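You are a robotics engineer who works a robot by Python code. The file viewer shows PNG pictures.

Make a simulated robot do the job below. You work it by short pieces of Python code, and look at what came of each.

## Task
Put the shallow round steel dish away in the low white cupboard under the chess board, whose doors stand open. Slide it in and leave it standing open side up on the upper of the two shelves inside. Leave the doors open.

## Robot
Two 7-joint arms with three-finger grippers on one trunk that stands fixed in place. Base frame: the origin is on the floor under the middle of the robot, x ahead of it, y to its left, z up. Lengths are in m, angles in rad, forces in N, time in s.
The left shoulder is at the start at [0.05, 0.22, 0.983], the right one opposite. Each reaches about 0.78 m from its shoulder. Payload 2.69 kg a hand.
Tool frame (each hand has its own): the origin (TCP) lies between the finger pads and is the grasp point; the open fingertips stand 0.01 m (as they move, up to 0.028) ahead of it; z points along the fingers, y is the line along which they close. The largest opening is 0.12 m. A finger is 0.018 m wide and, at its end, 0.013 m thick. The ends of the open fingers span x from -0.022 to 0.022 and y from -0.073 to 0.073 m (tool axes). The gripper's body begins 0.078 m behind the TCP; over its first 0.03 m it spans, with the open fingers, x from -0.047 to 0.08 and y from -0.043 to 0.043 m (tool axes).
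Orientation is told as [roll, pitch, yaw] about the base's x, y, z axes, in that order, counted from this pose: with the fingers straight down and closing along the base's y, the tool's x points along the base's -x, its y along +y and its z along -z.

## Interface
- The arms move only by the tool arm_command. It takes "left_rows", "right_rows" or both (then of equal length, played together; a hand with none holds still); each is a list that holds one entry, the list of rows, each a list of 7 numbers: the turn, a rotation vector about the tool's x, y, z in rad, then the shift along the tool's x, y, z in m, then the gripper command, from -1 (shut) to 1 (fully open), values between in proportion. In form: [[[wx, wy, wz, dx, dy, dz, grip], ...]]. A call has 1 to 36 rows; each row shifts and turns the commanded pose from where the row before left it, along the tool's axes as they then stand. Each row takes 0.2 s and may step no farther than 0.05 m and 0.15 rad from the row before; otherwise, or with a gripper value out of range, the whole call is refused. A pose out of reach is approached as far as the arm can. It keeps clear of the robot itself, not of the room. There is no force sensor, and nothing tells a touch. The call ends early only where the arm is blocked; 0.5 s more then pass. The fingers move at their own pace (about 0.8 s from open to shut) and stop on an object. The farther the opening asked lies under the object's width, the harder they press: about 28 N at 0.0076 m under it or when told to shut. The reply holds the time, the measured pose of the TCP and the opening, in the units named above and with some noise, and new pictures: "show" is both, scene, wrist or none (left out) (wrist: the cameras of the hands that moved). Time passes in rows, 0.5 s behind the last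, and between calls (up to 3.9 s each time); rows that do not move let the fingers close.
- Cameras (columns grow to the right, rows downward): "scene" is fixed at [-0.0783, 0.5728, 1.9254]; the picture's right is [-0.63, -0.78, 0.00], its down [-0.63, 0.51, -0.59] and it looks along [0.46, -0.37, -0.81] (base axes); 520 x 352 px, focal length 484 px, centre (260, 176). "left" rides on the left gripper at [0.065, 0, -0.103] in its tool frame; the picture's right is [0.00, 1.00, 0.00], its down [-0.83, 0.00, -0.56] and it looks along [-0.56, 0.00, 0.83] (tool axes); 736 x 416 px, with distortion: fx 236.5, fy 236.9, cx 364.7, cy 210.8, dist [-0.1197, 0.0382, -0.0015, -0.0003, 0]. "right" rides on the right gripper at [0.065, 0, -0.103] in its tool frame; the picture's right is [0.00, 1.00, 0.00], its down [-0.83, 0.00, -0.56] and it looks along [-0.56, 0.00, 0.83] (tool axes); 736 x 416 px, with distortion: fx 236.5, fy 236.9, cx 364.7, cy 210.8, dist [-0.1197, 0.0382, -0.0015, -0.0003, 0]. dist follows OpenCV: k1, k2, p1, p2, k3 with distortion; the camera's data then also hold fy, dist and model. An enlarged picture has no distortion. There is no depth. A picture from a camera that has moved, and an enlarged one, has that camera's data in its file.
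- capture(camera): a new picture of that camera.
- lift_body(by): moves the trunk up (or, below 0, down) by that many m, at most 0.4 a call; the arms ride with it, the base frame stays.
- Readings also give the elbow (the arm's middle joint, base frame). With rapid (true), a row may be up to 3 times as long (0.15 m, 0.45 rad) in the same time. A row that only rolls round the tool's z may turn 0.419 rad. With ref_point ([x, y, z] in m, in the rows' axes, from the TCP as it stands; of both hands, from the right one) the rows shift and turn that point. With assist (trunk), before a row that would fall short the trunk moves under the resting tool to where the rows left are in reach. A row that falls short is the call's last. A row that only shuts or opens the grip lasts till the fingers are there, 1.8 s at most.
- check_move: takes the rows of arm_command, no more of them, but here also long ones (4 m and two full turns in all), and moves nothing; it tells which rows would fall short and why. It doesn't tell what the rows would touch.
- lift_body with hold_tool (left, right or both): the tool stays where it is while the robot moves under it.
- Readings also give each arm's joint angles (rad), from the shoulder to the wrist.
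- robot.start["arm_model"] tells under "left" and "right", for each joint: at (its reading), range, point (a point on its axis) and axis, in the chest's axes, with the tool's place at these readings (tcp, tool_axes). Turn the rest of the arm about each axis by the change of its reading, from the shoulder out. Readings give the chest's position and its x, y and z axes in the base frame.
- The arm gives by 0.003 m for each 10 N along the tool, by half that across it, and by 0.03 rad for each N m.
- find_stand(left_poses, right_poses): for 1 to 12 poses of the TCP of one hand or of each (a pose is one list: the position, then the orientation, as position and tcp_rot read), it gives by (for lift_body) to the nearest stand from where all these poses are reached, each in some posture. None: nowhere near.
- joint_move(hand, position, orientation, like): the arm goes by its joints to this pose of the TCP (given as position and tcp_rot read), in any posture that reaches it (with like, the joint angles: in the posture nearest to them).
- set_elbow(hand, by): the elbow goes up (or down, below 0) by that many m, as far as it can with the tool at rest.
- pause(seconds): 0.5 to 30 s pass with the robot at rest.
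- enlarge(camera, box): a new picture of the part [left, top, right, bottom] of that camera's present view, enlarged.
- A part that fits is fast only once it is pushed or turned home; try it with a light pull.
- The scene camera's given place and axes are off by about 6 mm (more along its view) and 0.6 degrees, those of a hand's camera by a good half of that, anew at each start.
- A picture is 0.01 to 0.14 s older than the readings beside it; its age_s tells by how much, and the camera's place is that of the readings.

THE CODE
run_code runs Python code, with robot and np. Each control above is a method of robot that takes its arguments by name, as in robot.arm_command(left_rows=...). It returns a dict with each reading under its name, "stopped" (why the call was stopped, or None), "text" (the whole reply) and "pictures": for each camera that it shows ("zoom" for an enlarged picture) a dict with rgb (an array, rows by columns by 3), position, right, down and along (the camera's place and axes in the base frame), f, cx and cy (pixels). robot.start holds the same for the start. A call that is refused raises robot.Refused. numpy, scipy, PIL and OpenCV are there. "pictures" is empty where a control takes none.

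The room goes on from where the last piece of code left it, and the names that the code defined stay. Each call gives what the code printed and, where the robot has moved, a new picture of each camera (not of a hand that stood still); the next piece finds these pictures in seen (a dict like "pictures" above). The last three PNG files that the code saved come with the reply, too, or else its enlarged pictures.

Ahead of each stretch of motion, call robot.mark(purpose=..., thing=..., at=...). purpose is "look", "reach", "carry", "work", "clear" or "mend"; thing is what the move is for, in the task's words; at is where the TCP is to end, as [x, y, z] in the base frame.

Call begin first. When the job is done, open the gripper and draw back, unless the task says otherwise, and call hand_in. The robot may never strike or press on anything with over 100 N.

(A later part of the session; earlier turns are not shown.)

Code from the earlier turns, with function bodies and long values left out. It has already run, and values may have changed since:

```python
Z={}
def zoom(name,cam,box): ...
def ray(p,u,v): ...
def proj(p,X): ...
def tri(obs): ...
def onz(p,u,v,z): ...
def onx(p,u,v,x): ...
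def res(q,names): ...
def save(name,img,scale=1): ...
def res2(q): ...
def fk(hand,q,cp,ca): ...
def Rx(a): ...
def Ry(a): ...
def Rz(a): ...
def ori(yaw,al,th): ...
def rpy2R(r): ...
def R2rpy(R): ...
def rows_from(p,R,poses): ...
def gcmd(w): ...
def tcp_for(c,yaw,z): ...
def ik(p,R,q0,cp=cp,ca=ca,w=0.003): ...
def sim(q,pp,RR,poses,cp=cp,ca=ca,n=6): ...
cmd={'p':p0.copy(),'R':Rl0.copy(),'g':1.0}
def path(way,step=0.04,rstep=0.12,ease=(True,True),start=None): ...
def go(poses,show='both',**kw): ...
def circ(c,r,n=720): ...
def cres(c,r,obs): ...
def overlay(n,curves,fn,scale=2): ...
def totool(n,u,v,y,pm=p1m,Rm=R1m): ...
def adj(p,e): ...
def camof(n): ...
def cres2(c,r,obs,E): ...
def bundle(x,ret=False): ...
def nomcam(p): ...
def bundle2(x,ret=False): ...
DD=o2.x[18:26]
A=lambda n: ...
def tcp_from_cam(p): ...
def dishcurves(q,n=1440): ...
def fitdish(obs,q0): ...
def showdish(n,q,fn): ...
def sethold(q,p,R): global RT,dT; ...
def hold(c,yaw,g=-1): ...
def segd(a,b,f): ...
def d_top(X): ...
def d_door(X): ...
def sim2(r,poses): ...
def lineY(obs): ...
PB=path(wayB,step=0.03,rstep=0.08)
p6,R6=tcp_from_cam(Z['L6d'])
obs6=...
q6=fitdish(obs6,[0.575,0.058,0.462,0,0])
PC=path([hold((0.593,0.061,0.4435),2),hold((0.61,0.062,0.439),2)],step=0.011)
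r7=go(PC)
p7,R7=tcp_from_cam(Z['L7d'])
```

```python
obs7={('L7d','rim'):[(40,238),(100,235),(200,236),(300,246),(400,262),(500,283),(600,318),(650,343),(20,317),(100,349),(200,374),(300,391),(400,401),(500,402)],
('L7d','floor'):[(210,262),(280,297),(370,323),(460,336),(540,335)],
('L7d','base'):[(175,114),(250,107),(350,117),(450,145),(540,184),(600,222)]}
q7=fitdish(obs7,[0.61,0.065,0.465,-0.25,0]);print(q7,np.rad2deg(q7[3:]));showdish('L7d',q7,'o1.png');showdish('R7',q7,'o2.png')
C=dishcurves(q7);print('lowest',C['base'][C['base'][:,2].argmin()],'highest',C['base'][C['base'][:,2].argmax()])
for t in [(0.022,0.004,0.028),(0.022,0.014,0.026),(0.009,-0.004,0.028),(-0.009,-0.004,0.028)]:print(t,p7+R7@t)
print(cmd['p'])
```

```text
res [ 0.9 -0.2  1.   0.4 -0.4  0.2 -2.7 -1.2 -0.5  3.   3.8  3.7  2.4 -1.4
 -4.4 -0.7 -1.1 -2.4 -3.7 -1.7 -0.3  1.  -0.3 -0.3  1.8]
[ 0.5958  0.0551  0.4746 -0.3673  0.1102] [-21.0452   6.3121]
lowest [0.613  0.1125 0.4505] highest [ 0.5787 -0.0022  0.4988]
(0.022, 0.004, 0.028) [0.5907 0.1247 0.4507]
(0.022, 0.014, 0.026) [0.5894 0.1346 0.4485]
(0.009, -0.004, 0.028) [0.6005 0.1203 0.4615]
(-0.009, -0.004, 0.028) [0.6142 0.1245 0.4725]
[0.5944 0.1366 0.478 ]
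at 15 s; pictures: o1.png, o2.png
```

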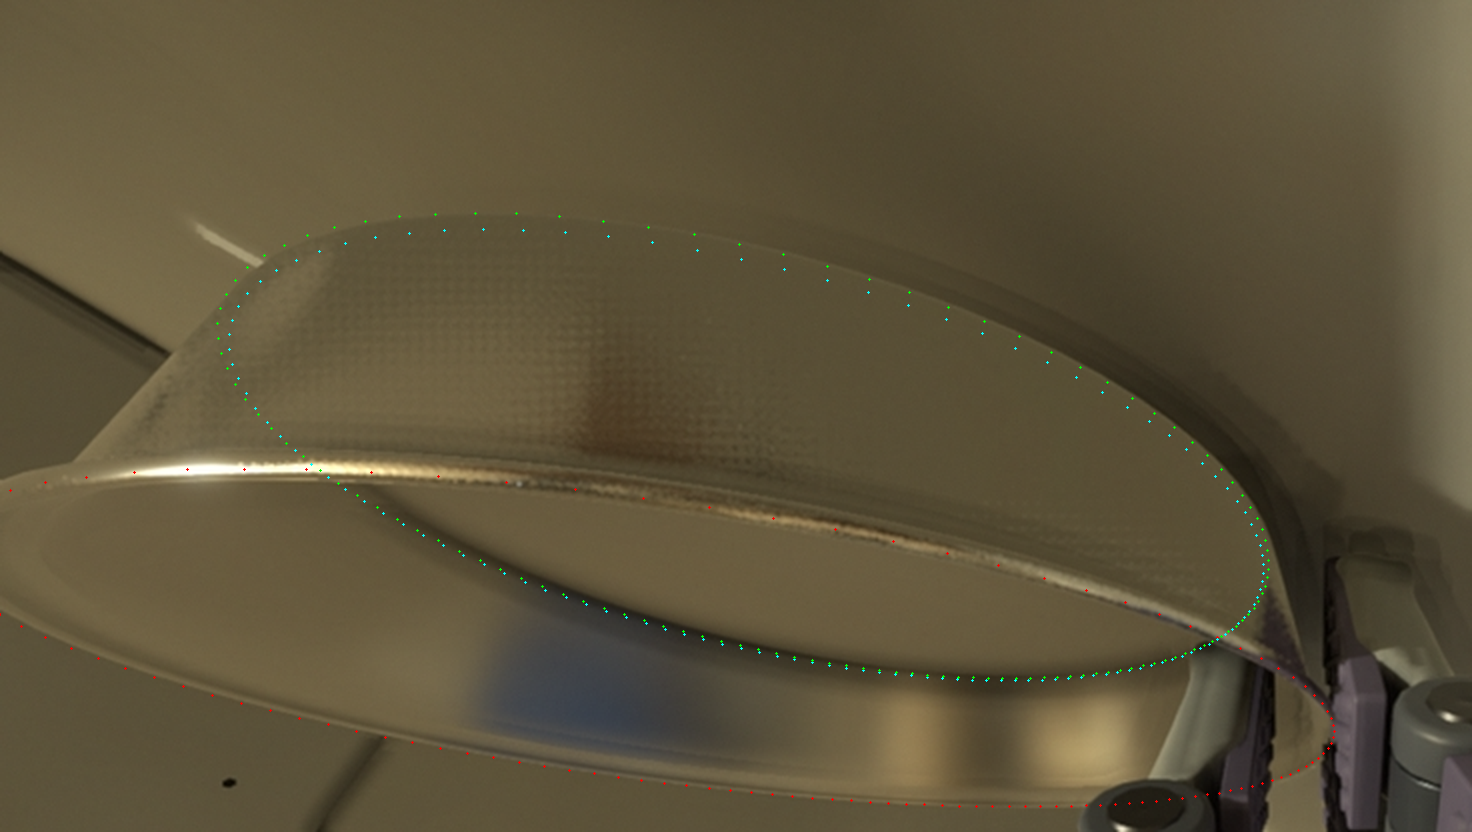

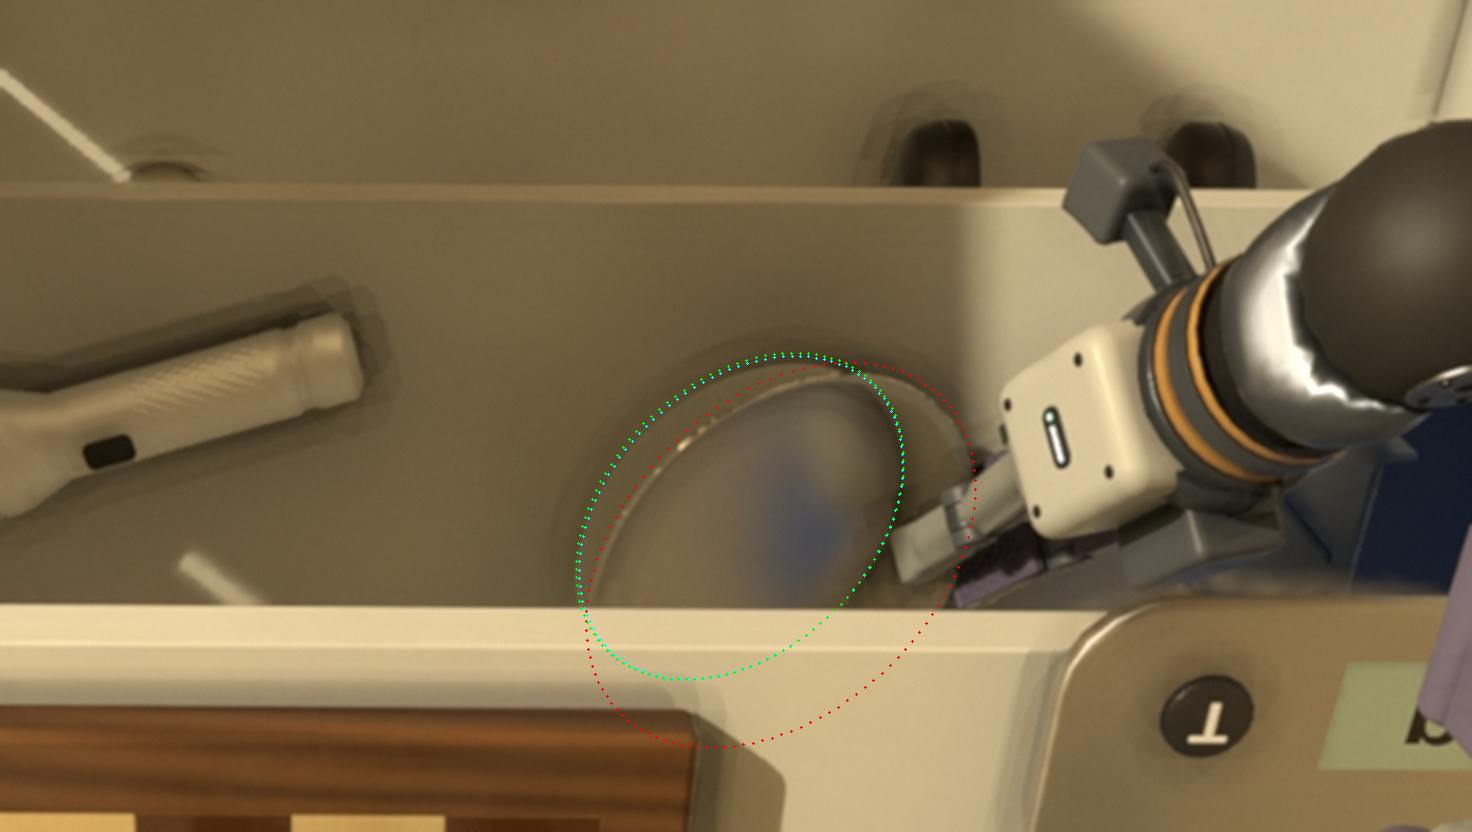

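```python
pe=np.array([0.592,0.1366,0.490])
robot.mark(purpose='mend',thing='shallow round steel dish',at=[float(x) for x in pe])
r8=go([(cmd['p']+(pe-cmd['p'])*t,cmd['R'],-1) for t in (0.35,0.62,0.83,1.0)])
zoom('L8d','left',[40,0,390,220]);zoom('L8f','left',[250,110,480,260]);zoom('R8','right',[330,120,480,200])
p8,R8=tcp_from_cam(Z['L8d']);print(p8)
```

```text
4 rows; stopped: None
time_s: 16.6
left_position: [0.5926, 0.1306, 0.4948]
left_tcp_rot: [-0.481, -0.662, 0.308]
left_opening: 0.0037
left_joint angles: [1.379, 0.408, 1.421, 0.983, 0.281, 0.288, -1.422]
left_elbow: [0.2702, 0.309, 0.8161]
right_position: [0.3315, -0.0882, 1.106]
right_tcp_rot: [-0.001, -0.001, 0.001]
right_opening: 0.1201
right_joint angles: [2.958, 0.379, 1.47, 1.405, -0.714, -1.939, 1.148]
right_elbow: [0.2144, -0.303, 1.2099]
left joints allow a turn about the tool's z of: [4.363, -5.585]
trunk travel left (down, up): [-0.353, 0.085]
chest position: [0.0302, -0.0001, 0.9922]
chest axes: [[0.905, 0.0001, -0.4254], [0.0, 1.0, 0.0003], [0.4254, -0.0002, 0.905]]
pos err [ 0.0006 -0.006   0.0048] rot err [-0.0327 -0.0096 -0.0178]
L8d {'position': array([0.4755, 0.1407, 0.5256]), 'right': array([ 0.0029,  0.9329, -0.3601]), 'down': array([0.2569, 0.3474, 0.9019]), 'along': array([ 0.9664, -0.0952, -0.2388]), 'f': 407.5, 'cx': 647.1, 'cy': 397.3, 'age_s': 0.122} (416, 736, 3)
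L8f {'position': array([0.4755, 0.1407, 0.5256]), 'right': array([ 0.0029,  0.9329, -0.3601]), 'down': array([0.2569, 0.3474, 0.9019]), 'along': array([ 0.9664, -0.0952, -0.2388]), 'f': 629.8, 'cx': 366.7, 'cy': 280.4, 'age_s': 0.122} (416, 736, 3)
R8 {'position': array([ 0.2673, -0.0884,  1.2095]), 'right': array([-0.0038,  1.    ,  0.0003]), 'down': array([0.831 , 0.003 , 0.5563]), 'along': array([ 0.5563,  0.0024, -0.831 ]), 'f': 1117.9, 'cx': 166.9, 'cy': 456.9, 'age_s': 0.115} (416, 736, 3)
[0.5923 0.1279 0.4935]
at 17 s; pictures: scene, left, 066_zoom.png, 067_zoom.png, 068_zoom.png
```

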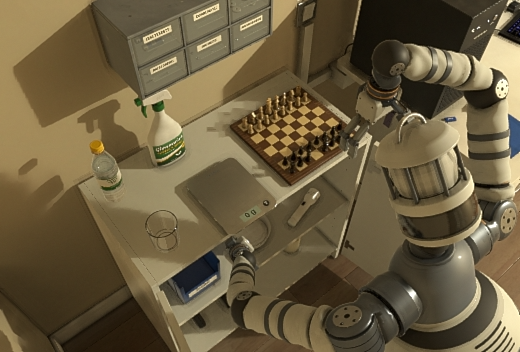

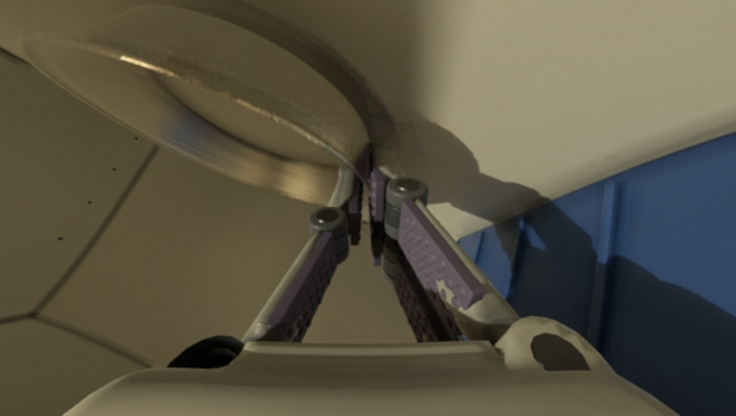

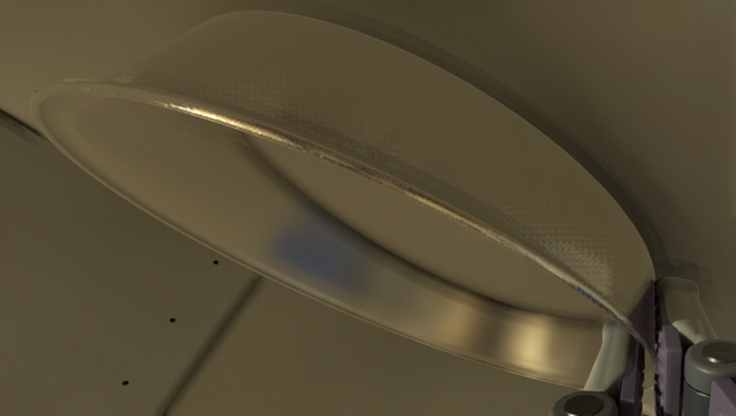

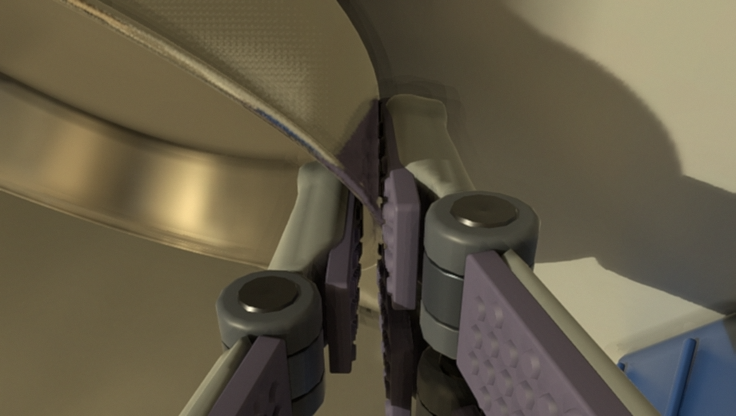

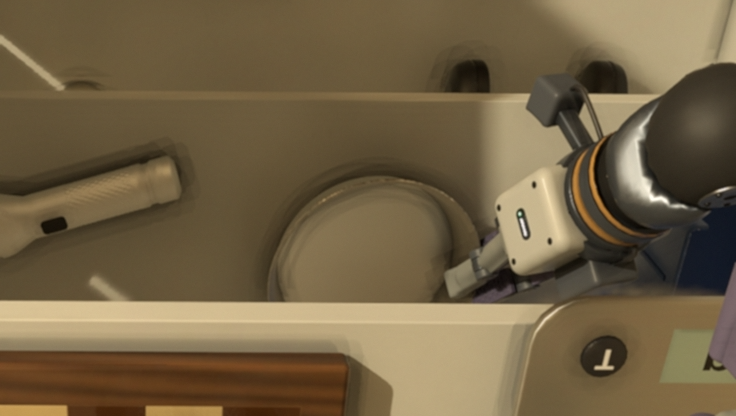

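```python
obs8={('L8d','rim'):[(30,105),(50,85),(100,84),(180,105),(300,147),(400,186),(500,238),(580,288),(630,328),(60,147),(130,200),(230,260),(350,318),(450,357),(560,385)],
('L8d','floor'):[(255,148),(300,195),(370,245),(450,288),(520,313),(570,322)],
('L8d','base'):[(250,11),(330,20),(420,53),(500,96),(570,150),(630,215)]}
q8=fitdish(obs8,[0.60,0.06,0.46,-0.1,0]);print(q8,np.rad2deg(q8[3:]));showdish('L8d',q8,'o1.png')
C=dishcurves(q8);print('lowest',C['base'][C['base'][:,2].argmin()],'highest',C['base'][C['base'][:,2].argmax()])
for t in [(0.022,0.002,0.028),(0.022,0.012,0.026),(0.009,-0.002,0.028),(-0.009,-0.002,0.028)]:print(t,p8+R8@t)
```

```text
res [ 0.4 -0.1  1.4 -2.  -2.7  1.2  0.5 -0.3 -1.8 -0.4 -0.8  0.5  1.2  0.9
 -3.4 -3.4  0.8  1.2  1.4 -0.1 -2.3 -1.3  0.1  1.3  2.7  0.7 -1.7]
[ 0.5977  0.0546  0.4648 -0.0845  0.0508] [-4.8439  2.9091]
lowest [0.6307 0.1097 0.4585] highest [ 0.5645 -0.0004  0.4712]
(0.022, 0.002, 0.028) [0.5942 0.117  0.4596]
(0.022, 0.012, 0.026) [0.5929 0.1269 0.4574]
(0.009, -0.002, 0.028) [0.604  0.1163 0.469 ]
(-0.009, -0.002, 0.028) [0.6175 0.1206 0.4801]
at 17 s; pictures: o1.png
```

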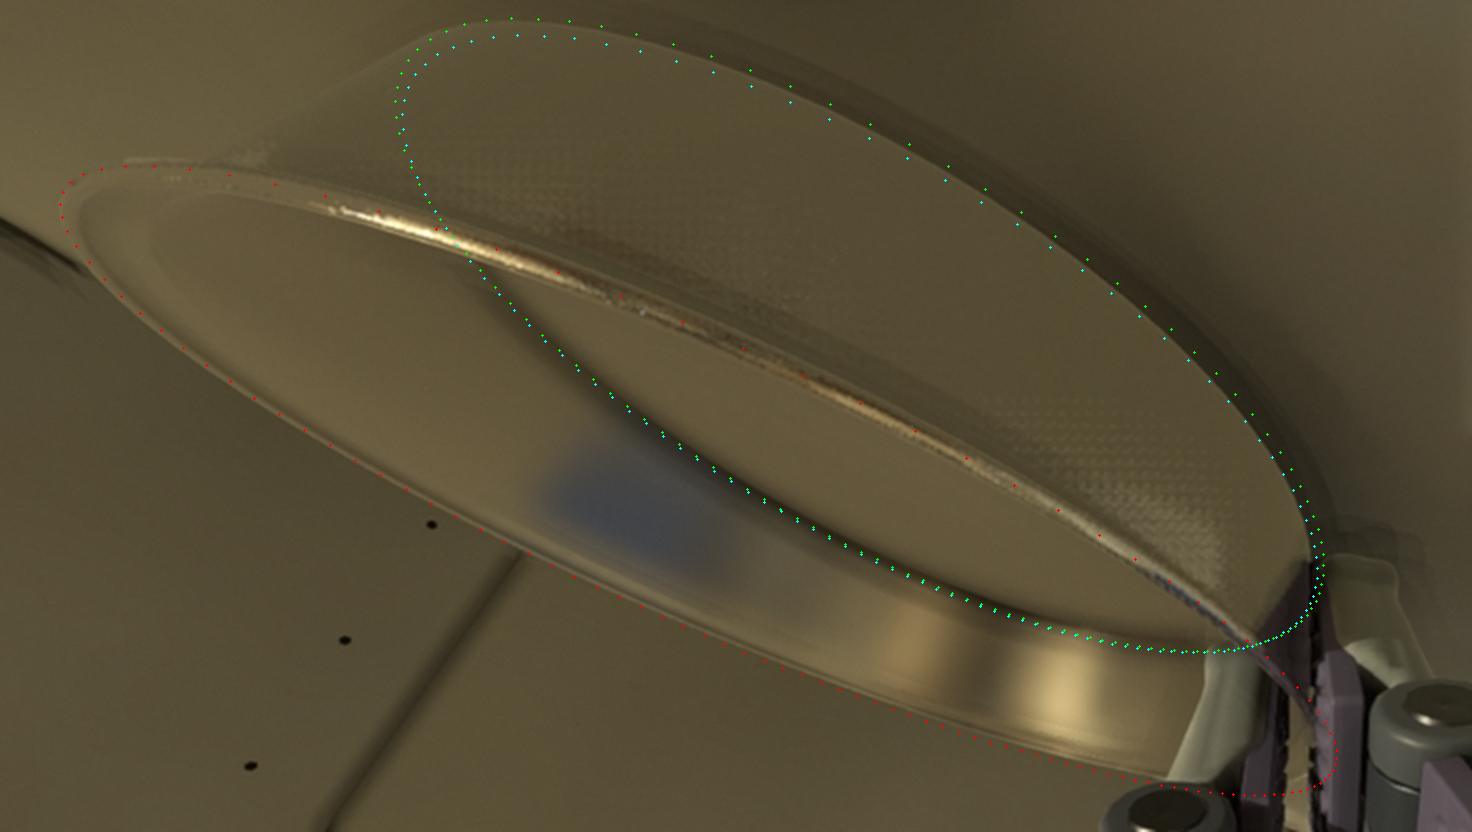

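```python
def ony(p,u,v,y):
    o,d=ray(p,u,v);return o+d*(y-o[1])/d[1]
print('right edge v6',[ony(A('L6d'),u,v,-0.316) for u,v in [(3,133),(135,212),(270,292)]])
print('back edge v6',[onx(A('L6d'),u,v,0.87) for u,v in [(270,292),(400,338)]],onx(A('L6s'),20,243,0.87))
print('bin side v6',[ony(A('L6s'),u,v,0.229) for u,v in [(420,193),(330,238),(240,281)]])
Z['L7']=r7['pictures']['left'];Z['L8']=r8['pictures']['left']
print('bin side v7',[ony(A('L7'),u,v,0.229) for u,v in [(730,146),(600,188),(480,235)]])
print('bin side v8',[ony(A('L8'),u,v,0.229) for u,v in [(730,132),(600,180),(470,235)]])
print('right edge v7',[ony(A('L7d'),u,v,-0.316) for u,v in [(3,130),(80,177)]])
zoom('R8b','right',[400,110,560,210]);zoom('S8','scene',[160,215,290,345]);zoom('L8b','left',[330,90,430,190])
```

```text
right edge v6 [array([ 0.6579, -0.316 ,  0.4506]), array([ 0.7276, -0.316 ,  0.4516]), array([ 0.8496, -0.316 ,  0.4525])]
back edge v6 [array([ 0.87  , -0.3393,  0.4484]), array([ 0.87  , -0.1734,  0.4493])] [ 0.87   -0.0443  0.4544]
bin side v6 [array([0.5463, 0.229 , 0.4477]), array([0.5928, 0.229 , 0.4494]), array([0.7074, 0.229 , 0.4511])]
bin side v7 [array([0.5365, 0.229 , 0.4481]), array([0.5684, 0.229 , 0.4476]), array([0.6855, 0.229 , 0.4478])]
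bin side v8 [array([0.5439, 0.229 , 0.4457]), array([0.5783, 0.229 , 0.4463]), array([0.7274, 0.229 , 0.4486])]
right edge v7 [array([ 0.6769, -0.316 ,  0.4495]), array([ 0.7133, -0.316 ,  0.4506])]
R8b {'position': array([ 0.2673, -0.0884,  1.2095]), 'right': array([-0.0038,  1.    ,  0.0003]), 'down': array([0.831 , 0.003 , 0.5563]), 'along': array([ 0.5563,  0.0024, -0.831 ]), 'f': 905.8, 'cx': -107.2, 'cy': 417.8, 'age_s': 0.115} (416, 736, 3)
S8 {'position': array([-0.0783,  0.5728,  1.9254]), 'right': array([-0.631 , -0.7758,  0.    ]), 'down': array([-0.6263,  0.5094, -0.5902]), 'along': array([ 0.4579, -0.3724, -0.8073]), 'f': 1309.3, 'cx': 354.8, 'cy': -105.6, 'age_s': 0.119} (352, 520, 3)
L8b {'position': array([0.4755, 0.1407, 0.5256]), 'right': array([ 0.0029,  0.9329, -0.3601]), 'down': array([0.2569, 0.3474, 0.9019]), 'along': array([ 0.9664, -0.0952, -0.2388]), 'f': 943.2, 'cx': 304.1, 'cy': 498.7, 'age_s': 0.122} (416, 736, 3)
at 17 s; pictures: 070_zoom.png, 071_zoom.png, 072_zoom.png
```

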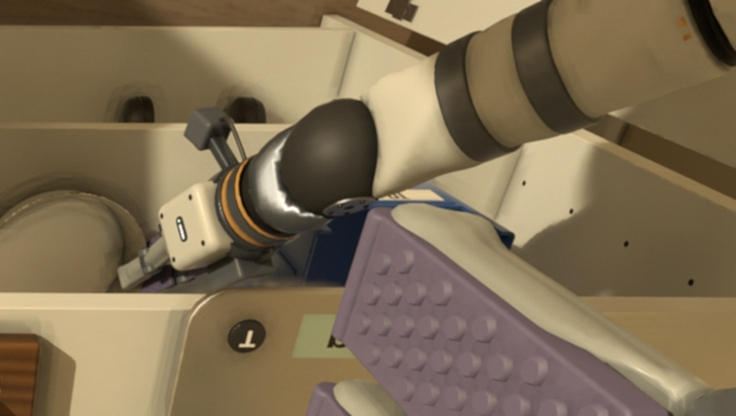

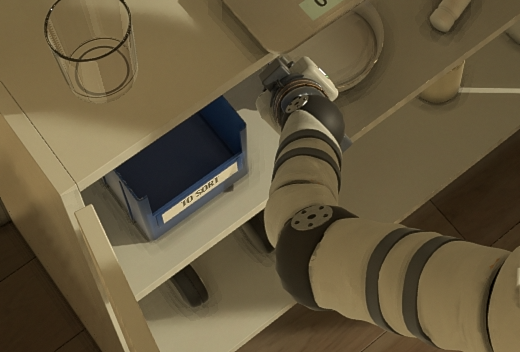

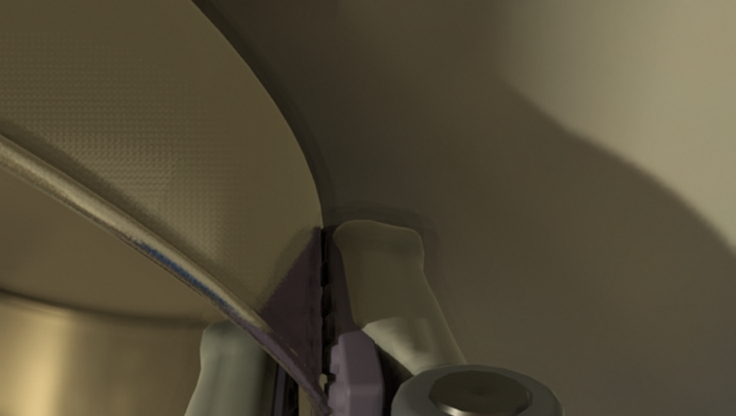

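```python
cmd['p'],cmd['R']=p8.copy(),R8.copy()
YAW0=2;sethold(q8,p8,R8)
tgt=hold((0.601,0.057,0.4515),2)
for t in [(0.022,0.002,0.028),(0.022,0.012,0.026)]:print(t,tgt[0]+tgt[1]@t)
print(tgt[0],R2rpy(tgt[1]))
mid=hold((0.5995,0.056,0.458),2)
PD=path([mid,tgt],step=0.005,rstep=0.05)
robot.mark(purpose='carry',thing='shallow round steel dish',at=[float(x) for x in tgt[0]])
r9=go(PD)
zoom('L9d','left',[10,0,390,220]);zoom('L9f','left',[250,110,480,260]);zoom('R9','right',[330,120,480,200])
p9,R9=tcp_from_cam(Z['L9d']);print(p9)
```

```text
(0.022, 0.002, 0.028) [0.5977 0.1196 0.4514]
(0.022, 0.012, 0.026) [0.5965 0.1296 0.45  ]
[0.594  0.1277 0.4859] [-0.3866 -0.7357  0.2467]
6 rows; stopped: None
time_s: 18.2
left_position: [0.5904, 0.1319, 0.4916]
left_tcp_rot: [-0.393, -0.731, 0.258]
left_opening: 0.0062
left_joint angles: [1.34, 0.393, 1.464, 0.991, 0.133, 0.377, -1.388]
left_elbow: [0.2692, 0.3065, 0.8054]
right_position: [0.3311, -0.0882, 1.1068]
right_tcp_rot: [-0.001, -0.001, 0.001]
right_opening: 0.1201
right_joint angles: [2.958, 0.379, 1.468, 1.407, -0.716, -1.939, 1.148]
right_elbow: [0.2144, -0.303, 1.2099]
left joints allow a turn about the tool's z of: [4.189, -5.585]
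trunk travel left (down, up): [-0.353, 0.085]
chest position: [0.0298, -0.0004, 0.9928]
chest axes: [[0.9056, 0.0001, -0.4241], [0.0, 1.0, 0.0003], [0.4241, -0.0002, 0.9056]]
pos err [-0.0036  0.0042  0.0057] rot err [-0.0058  0.0033  0.007 ]
L9d {'position': array([0.4727, 0.1405, 0.518 ]), 'right': array([ 0.0169,  0.9592, -0.2821]), 'down': array([0.2135, 0.2722, 0.9383]), 'along': array([ 0.9768, -0.076 , -0.2001]), 'f': 407.5, 'cx': 668.3, 'cy': 397.6, 'age_s': 0.127} (416, 736, 3)
L9f {'position': array([0.4727, 0.1405, 0.518 ]), 'right': array([ 0.0169,  0.9592, -0.2821]), 'down': array([0.2135, 0.2722, 0.9383]), 'along': array([ 0.9768, -0.076 , -0.2001]), 'f': 629.8, 'cx': 366.7, 'cy': 280.4, 'age_s': 0.127} (416, 736, 3)
R9 {'position': array([ 0.2655, -0.0886,  1.2095]), 'right': array([-0.0043,  1.    ,  0.0003]), 'down': array([0.8303, 0.0034, 0.5574]), 'along': array([ 0.5574,  0.0026, -0.8303]), 'f': 1117.9, 'cx': 166.9, 'cy': 456.9, 'age_s': 0.12} (416, 736, 3)
[0.5909 0.1303 0.4905]
at 18 s; pictures: scene, left, 074_zoom.png, 075_zoom.png, 076_zoom.png
```

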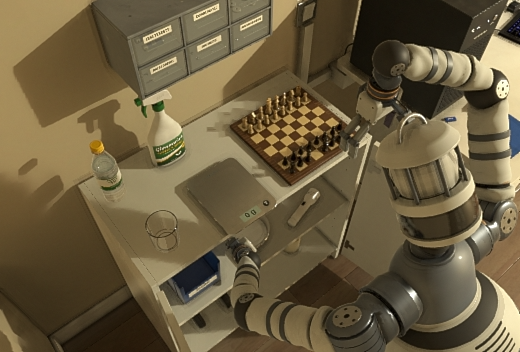

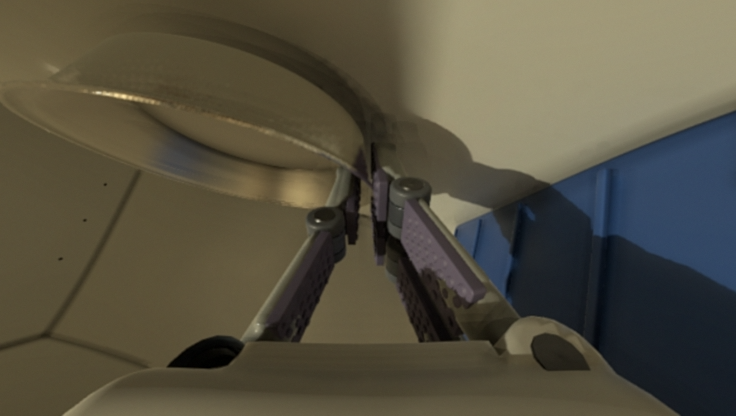

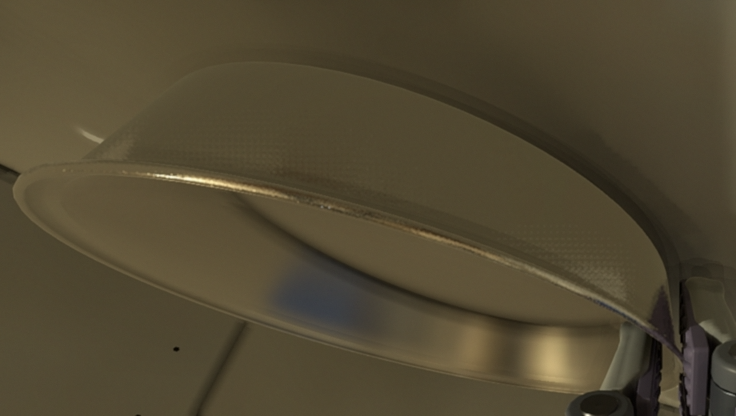

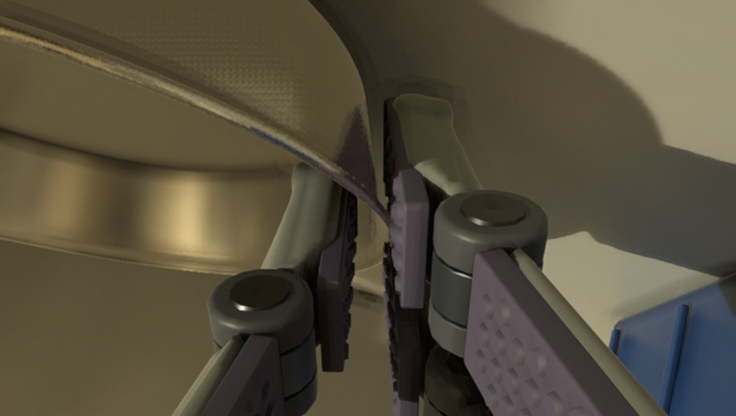

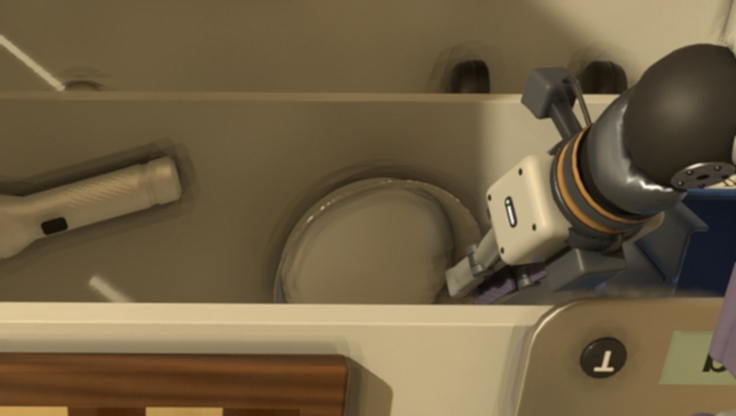

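```python
obs9={('L9d','rim'):[(14,192),(30,171),(80,166),(180,179),(300,200),(400,225),(500,258),(600,299),(650,329),(50,233),(130,276),(250,322),(380,359),(480,380),(580,391)],
('L9d','floor'):[(250,208),(300,246),(380,287),(460,312),(530,323),(590,324)],
('L9d','base'):[(250,62),(330,68),(420,92),(500,126),(570,168),(640,226)]}
q9=fitdish(obs9,[0.60,0.06,0.467,-0.2,0]);print(q9,np.rad2deg(q9[3:]));showdish('L9d',q9,'o1.png')
M=[];b=[]
for q in (q7,q8,q9):
    t=np.hypot(*q[3:]);M.append([np.sin(t),np.cos(t)]);b.append(q[2]-0.4495);print(np.rad2deg(t),q[2])
x=np.linalg.lstsq(np.array(M),np.array(b),rcond=None)[0];print('foot radius, depth',x,np.array(M)@x-b)
print('scale top on pick-up: T button z 0.817; visible base was',DD[6])
YAW0=2;sethold(q9,p9,R9);print(dT)
```

```text
res [-1.2  2.9  1.4 -3.6 -1.7 -0.3 -0.4  0.7 -0.8 -0.4  0.3  0.8  0.7  0.4
 -1.5 -4.   1.5  4.2  2.4 -1.2 -3.5 -1.3  0.9  1.8  1.2 -0.7 -0.1]
[ 0.5986  0.0543  0.4644 -0.1519  0.0418] [-8.7035  2.3924]
21.97139449121562 0.4746272793225388
5.650337469564031 0.46482017867688374
9.026328846693621 0.46443165514983376
foot radius, depth [0.0413 0.0101] [-0.0003 -0.0012  0.0015]
scale top on pick-up: T button z 0.817; visible base was 0.828351063405784
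[-0.009   0.0712  0.0369]
at 18 s; pictures: o1.png
```

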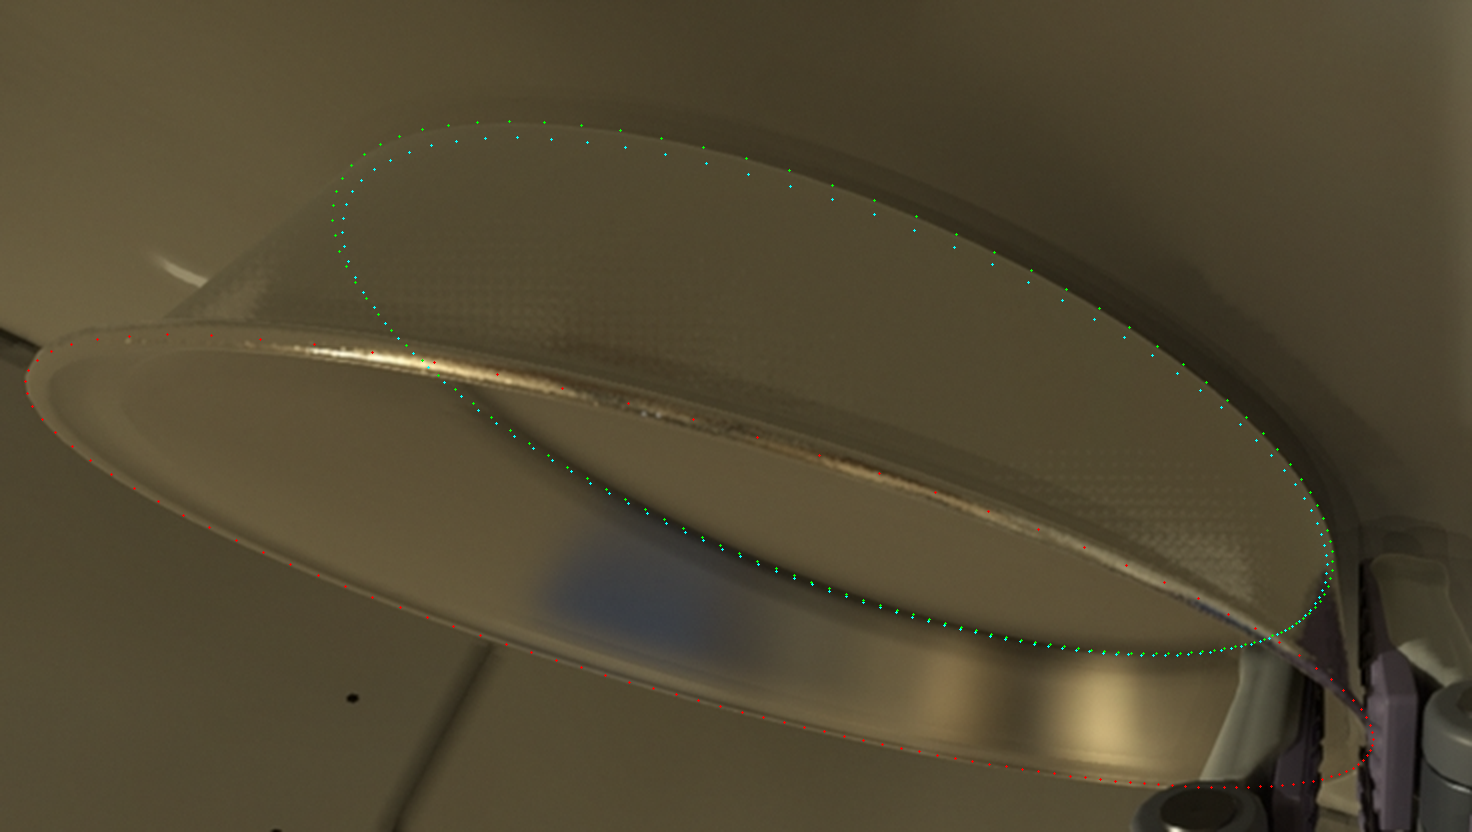

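```python
cmd['p'],cmd['R']=p9.copy(),R9.copy()
d=np.array([0.0,-0.003,0.007])
robot.mark(purpose='clear',thing='shallow round steel dish',at=[float(x) for x in p9+d+[0,0,0.002]])
r10=go([(p9+0.45*d,R9,-1),(p9+0.8*d,R9,-1),(p9+d,R9,gcmd(0.01)),(p9+d+[0,0,0.001],R9,gcmd(0.022)),(p9+d+[0,0,0.002],R9,gcmd(0.038))])
zoom('L10d','left',[10,0,390,220]);zoom('L10f','left',[250,110,480,260]);zoom('R10','right',[330,120,480,200])
p10,R10=tcp_from_cam(Z['L10d']);print(p10)
```

```text
5 rows; stopped: None
time_s: 19.5
left_position: [0.594, 0.1318, 0.4915]
left_tcp_rot: [-0.349, -0.735, 0.239]
left_opening: 0.0379
left_joint angles: [1.356, 0.377, 1.443, 0.991, 0.155, 0.426, -1.398]
left_elbow: [0.2715, 0.2997, 0.8095]
right_position: [0.3312, -0.0874, 1.1073]
right_tcp_rot: [-0.001, -0.001, 0.001]
right_opening: 0.1201
right_joint angles: [2.96, 0.379, 1.47, 1.405, -0.714, -1.941, 1.148]
right_elbow: [0.2127, -0.3039, 1.21]
left joints allow a turn about the tool's z of: [4.189, -5.585]
trunk travel left (down, up): [-0.353, 0.085]
chest position: [0.0314, -0.0002, 0.9924]
chest axes: [[0.9047, 0.0, -0.426], [0.0, 1.0, 0.0001], [0.426, -0.0001, 0.9047]]
pos err [ 0.0031  0.0045 -0.008 ] rot err [0.0295 0.0036 0.0162]
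L10d {'position': array([0.4741, 0.1385, 0.52  ]), 'right': array([ 0.0021,  0.9683, -0.2498]), 'down': array([0.2143, 0.2436, 0.946 ]), 'along': array([ 0.9768, -0.0555, -0.207 ]), 'f': 407.5, 'cx': 668.3, 'cy': 397.6, 'age_s': 0.115} (416, 736, 3)
L10f {'position': array([0.4741, 0.1385, 0.52  ]), 'right': array([ 0.0021,  0.9683, -0.2498]), 'down': array([0.2143, 0.2436, 0.946 ]), 'along': array([ 0.9768, -0.0555, -0.207 ]), 'f': 629.8, 'cx': 366.7, 'cy': 280.4, 'age_s': 0.115} (416, 736, 3)
R10 {'position': array([ 0.2685, -0.0877,  1.2096]), 'right': array([-0.0054,  1.    , -0.0005]), 'down': array([0.8308, 0.0049, 0.5567]), 'along': array([ 0.5567,  0.0026, -0.8308]), 'f': 1117.9, 'cx': 166.9, 'cy': 456.9, 'age_s': 0.107} (416, 736, 3)
[0.5923 0.1309 0.4916]
at 20 s; pictures: scene, left, 079_zoom.png, 080_zoom.png, 081_zoom.png
```

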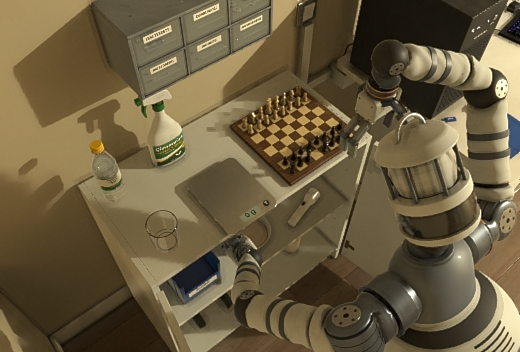

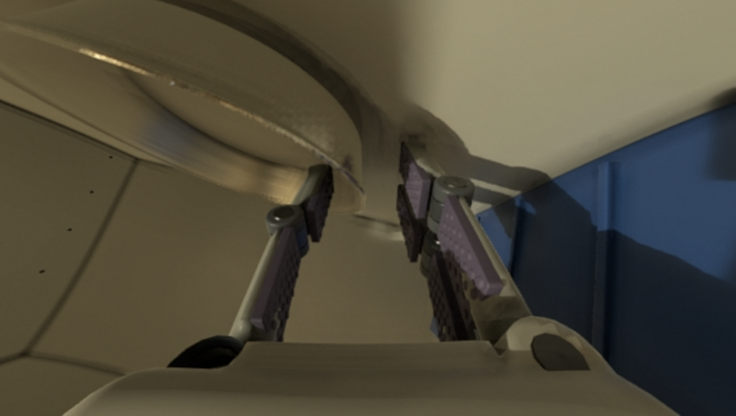

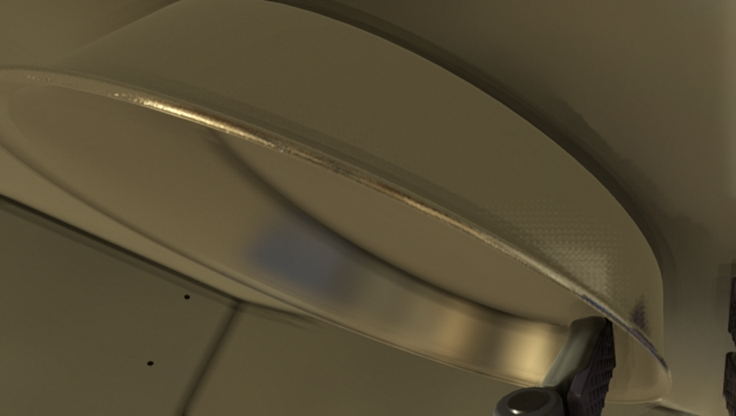

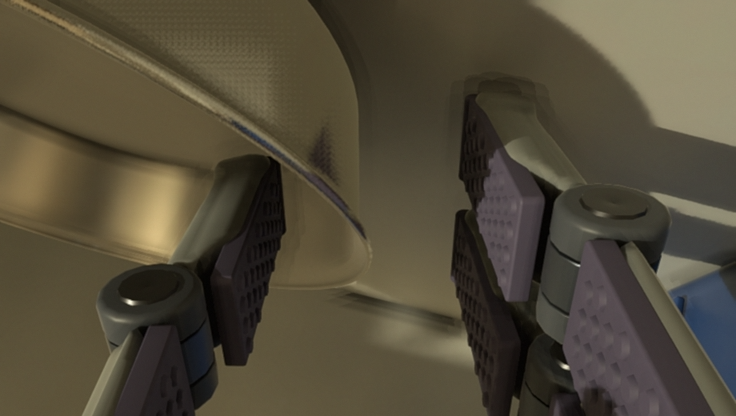

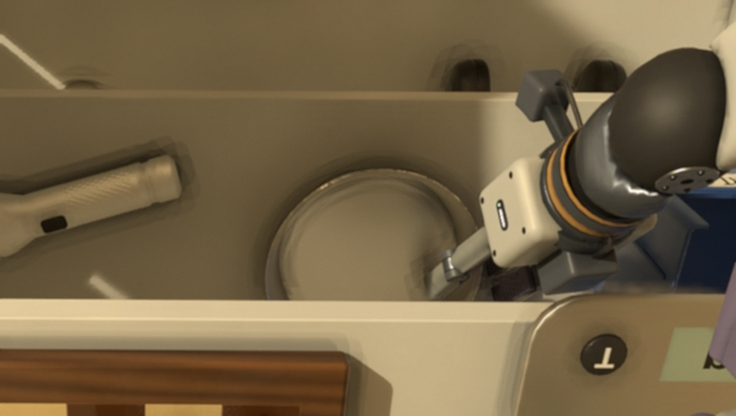

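```python
obs10={('L10d','rim'):[(10,71),(100,89),(200,119),(300,153),(400,193),(500,246),(600,308),(650,345),(20,165),(100,219),(200,270),(330,327),(450,367),(520,384)],
('L10d','floor'):[(230,152),(300,210),(380,262),(460,298),(540,320)],
('L10d','base'):[(300,7),(400,41),(500,97),(580,158),(640,222)]}
q10=fitdish(obs10,[0.595,0.055,0.46,0,0]);print(q10,np.rad2deg(q10[3:]));showdish('L10d',q10,'o1.png');showdish('R10',q10,'o2.png')
cmd['p'],cmd['R']=p10.copy(),R10.copy()
g0=gcmd(0.038)
wayE=[(p10+[-0.008,0.005,0.025],R10,g0),(p10+[-0.035,0.008,0.06],R10,g0),(np.array([0.48,0.135,0.62]),ori(-6,12,42),gcmd(0.07)),(np.array([0.385,0.125,0.675]),ori(-20,10,40),1.0)]
PE=path(wayE,step=0.033,rstep=0.08)
sim2(r10,PE)
print(robot.check_move(left_rows=[rows_from(cmd['p'],cmd['R'],PE)])['text'])
```

```text
res [ 0.7 -1.  -1.4  1.   3.3 -0.2 -2.4 -1.  -1.2  2.9  2.7  3.5  1.  -2.1
 -3.1 -1.8  0.7 -0.6 -4.  -1.5  1.7  1.1 -0.  -0.7]
[ 0.5944  0.0578  0.4612 -0.0022 -0.0023] [-0.1246 -0.1335]
[0.589 0.134 0.503] [ 1.38  0.43  1.44  1.09  0.17  0.47 -1.41] 0.0 elb [0.27  0.315 0.817] top: fore 0.107 hand 0.129 body 0.148 door 0.156
[0.58  0.137 0.525] [ 1.41  0.51  1.43  1.25  0.19  0.55 -1.41] 0.0 elb [0.269 0.337 0.829] top: fore 0.098 hand 0.110 body 0.127 door 0.137
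[0.56  0.139 0.549] [ 1.43  0.6   1.44  1.45  0.18  0.66 -1.4 ] 0.0 elb [0.262 0.361 0.84 ] top: fore 0.095 hand 0.097 body 0.103 door 0.117
[0.539 0.139 0.571] [ 1.46  0.67  1.43  1.62  0.19  0.75 -1.41] 0.0 elb [0.256 0.379 0.851] top: fore 0.092 hand 0.092 body 0.081 door 0.106
[0.516 0.137 0.592] [ 1.49  0.74  1.42  1.78  0.22  0.82 -1.44] 0.0 elb [0.25  0.396 0.864] top: fore 0.098 hand 0.091 body 0.060 door 0.099
[0.492 0.136 0.611] [ 1.53  0.8   1.4   1.92  0.25  0.88 -1.48] 0.0 elb [0.244 0.41  0.876] top: fore 0.112 hand 0.092 body 0.044 door 0.098
[0.468 0.134 0.629] [ 1.56  0.86  1.38  2.05  0.27  0.93 -1.51] 0.0 elb [0.237 0.422 0.886] top: fore 0.132 hand 0.096 body 0.049 door 0.099
[0.442 0.132 0.645] [ 1.58  0.91  1.36  2.17  0.29  0.96 -1.56] 0.0 elb [0.229 0.434 0.896] top: fore 0.153 hand 0.102 body 0.057 door 0.102
[0.415 0.129 0.66 ] [ 1.61  0.97  1.34  2.28  0.31  0.97 -1.61] 0.0 elb [0.22  0.445 0.906] top: fore 0.174 hand 0.111 body 0.061 door 0.107
[0.395 0.126 0.67 ] [ 1.64  1.01  1.33  2.36  0.33  0.97 -1.66] 0.0 elb [0.213 0.452 0.913] top: fore 0.189 hand 0.120 body 0.068 door 0.112
[0.385 0.125 0.675] [ 1.65  1.03  1.32  2.4   0.34  0.97 -1.68] 0.0 elb [0.209 0.455 0.916] top: fore 0.197 hand 0.124 body 0.072 door 0.114
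every row is in reach
at 20 s; pictures: scene, o1.png, o2.png
```

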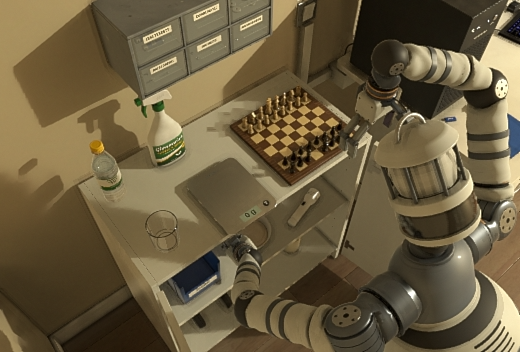

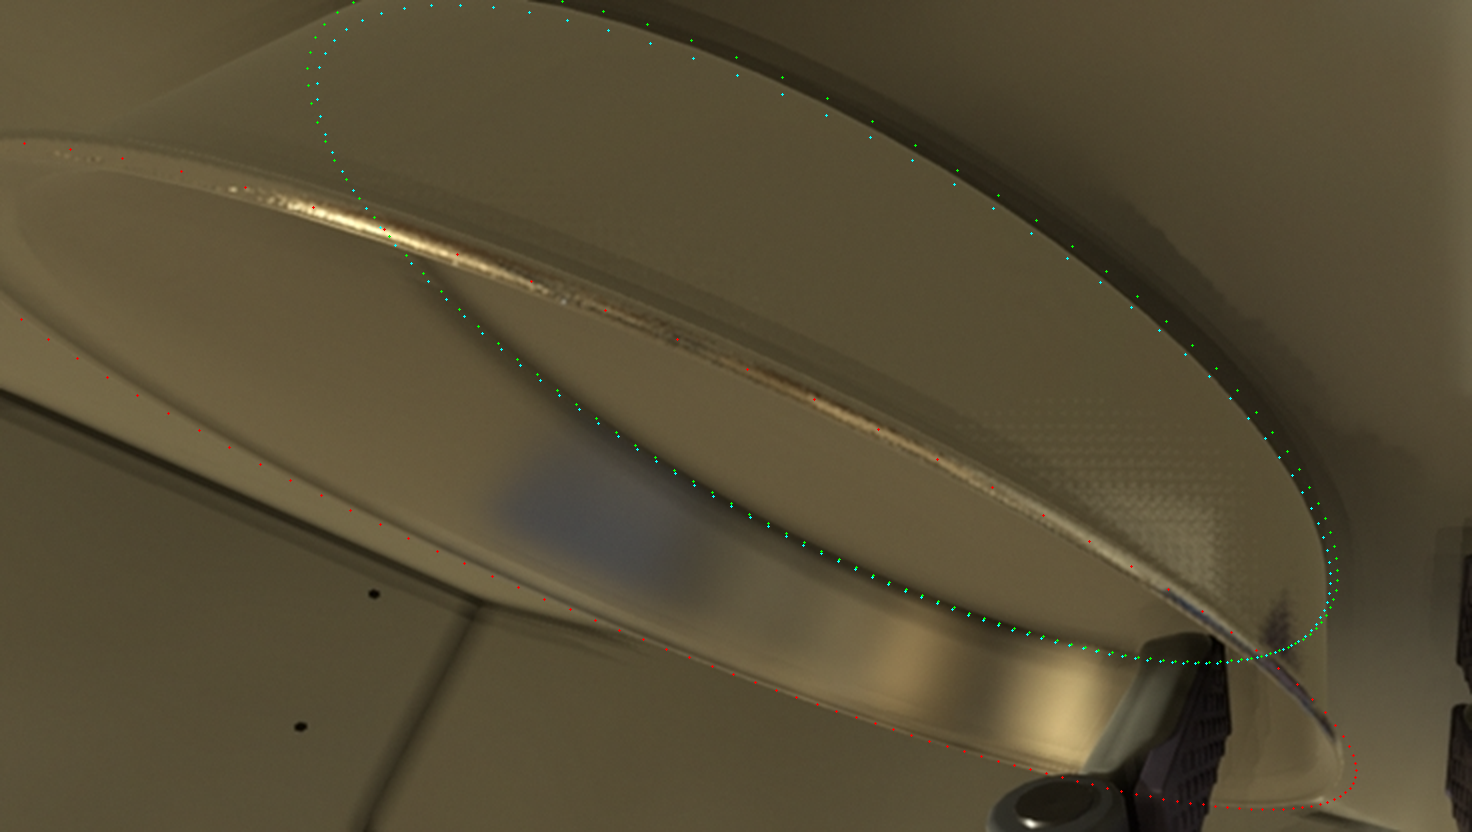

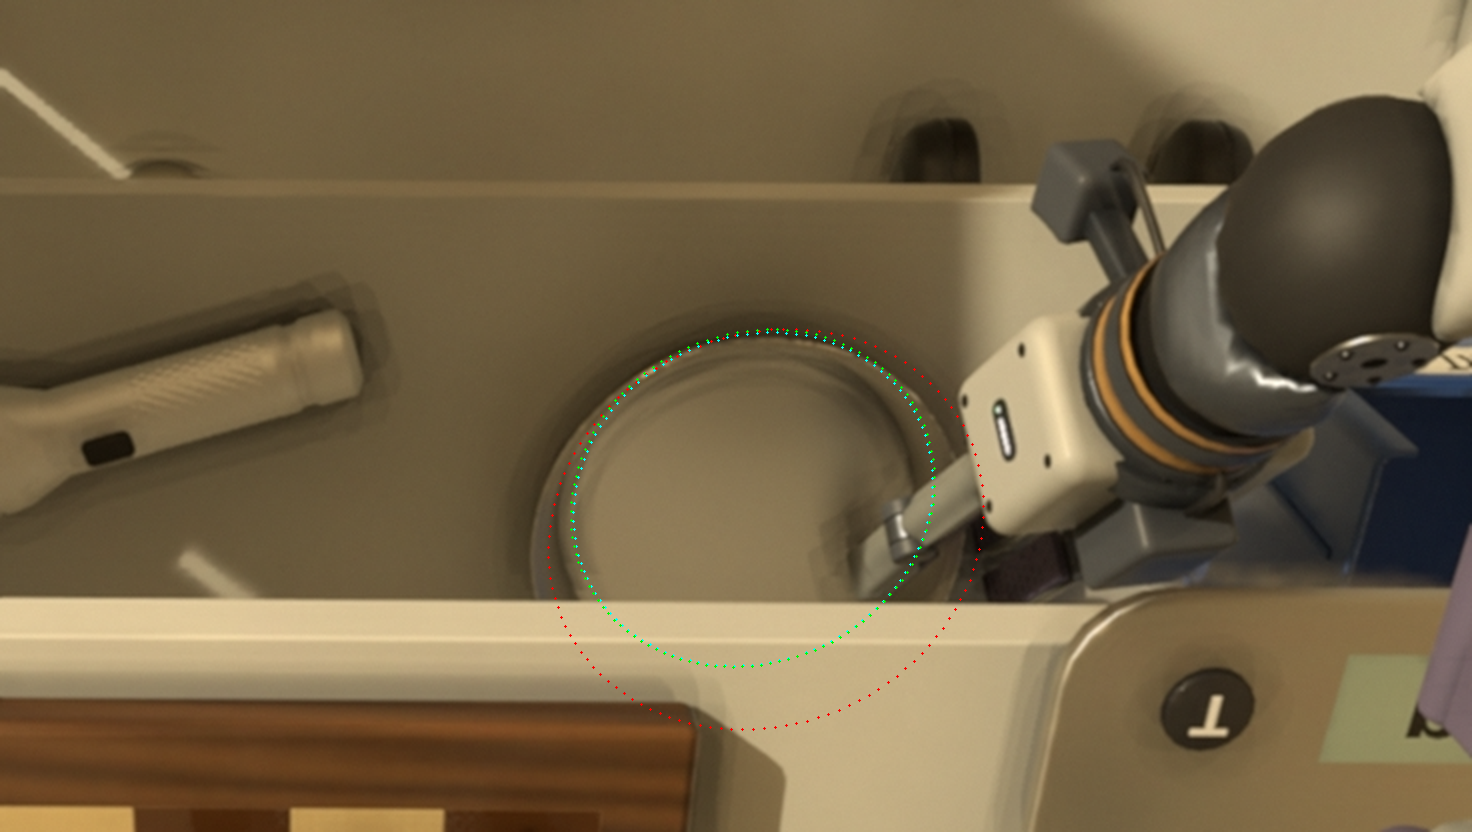

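```python
wayE=[(p10+[-0.008,0.005,0.025],R10,g0),(p10+[-0.035,0.008,0.058],R10,g0),(np.array([0.475,0.133,0.607]),ori(-6,12,42),gcmd(0.07)),(np.array([0.385,0.125,0.67]),ori(-20,10,40),1.0)]
PE=path(wayE,step=0.033,rstep=0.08)
robot.mark(purpose='clear',thing='shallow round steel dish',at=[0.385,0.125,0.67])
r11=go(PE)
zoom('L11','left',[180,20,560,260]);zoom('R11','right',[280,90,560,220]);zoom('S11','scene',[70,60,370,340])
```

```text
11 rows; stopped: None
time_s: 22.2
left_position: [0.3845, 0.1265, 0.6695]
left_tcp_rot: [-0.226, -0.682, -0.202]
left_opening: 0.1198
left_joint angles: [1.618, 1.03, 1.337, 2.391, 0.332, 0.97, -1.693]
left_elbow: [0.2075, 0.454, 0.9116]
right_position: [0.3315, -0.0874, 1.1069]
right_tcp_rot: [-0.001, 0.0, 0.001]
right_opening: 0.1201
right_joint angles: [2.96, 0.379, 1.47, 1.403, -0.714, -1.941, 1.148]
right_elbow: [0.2145, -0.3019, 1.2096]
left joints allow a turn about the tool's z of: [3.316, -5.411]
trunk travel left (down, up): [-0.353, 0.085]
chest position: [0.0317, -0.0001, 0.9921]
chest axes: [[0.9044, 0.0, -0.4267], [0.0, 1.0, 0.0], [0.4267, 0.0, 0.9044]]
pos err [-0.0005  0.0015 -0.0005] rot err [0.0009 0.0033 0.0025]
L11 {'position': array([0.278 , 0.1709, 0.7069]), 'right': array([ 0.3372,  0.9257, -0.1714]), 'down': array([0.3198, 0.0586, 0.9457]), 'along': array([ 0.8855, -0.3737, -0.2763]), 'f': 374.9, 'cx': 358.3, 'cy': 331.2, 'age_s': 0.106} (416, 736, 3)
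R11 {'position': array([ 0.2689, -0.0877,  1.2093]), 'right': array([-0.0053,  1.    , -0.0004]), 'down': array([0.8313, 0.0047, 0.5558]), 'along': array([ 0.5558,  0.0027, -0.8313]), 'f': 576.6, 'cx': 215.3, 'cy': 355.6, 'age_s': 0.132} (416, 736, 3)
S11 {'position': array([-0.0783,  0.5728,  1.9254]), 'right': array([-0.631 , -0.7758,  0.    ]), 'down': array([-0.6263,  0.5094, -0.5902]), 'along': array([ 0.4579, -0.3724, -0.8073]), 'f': 607.9, 'cx': 310.3, 'cy': 145.8, 'age_s': 0.136} (352, 520, 3)
at 22 s; pictures: scene, left, 086_zoom.png, 087_zoom.png, 088_zoom.png
```

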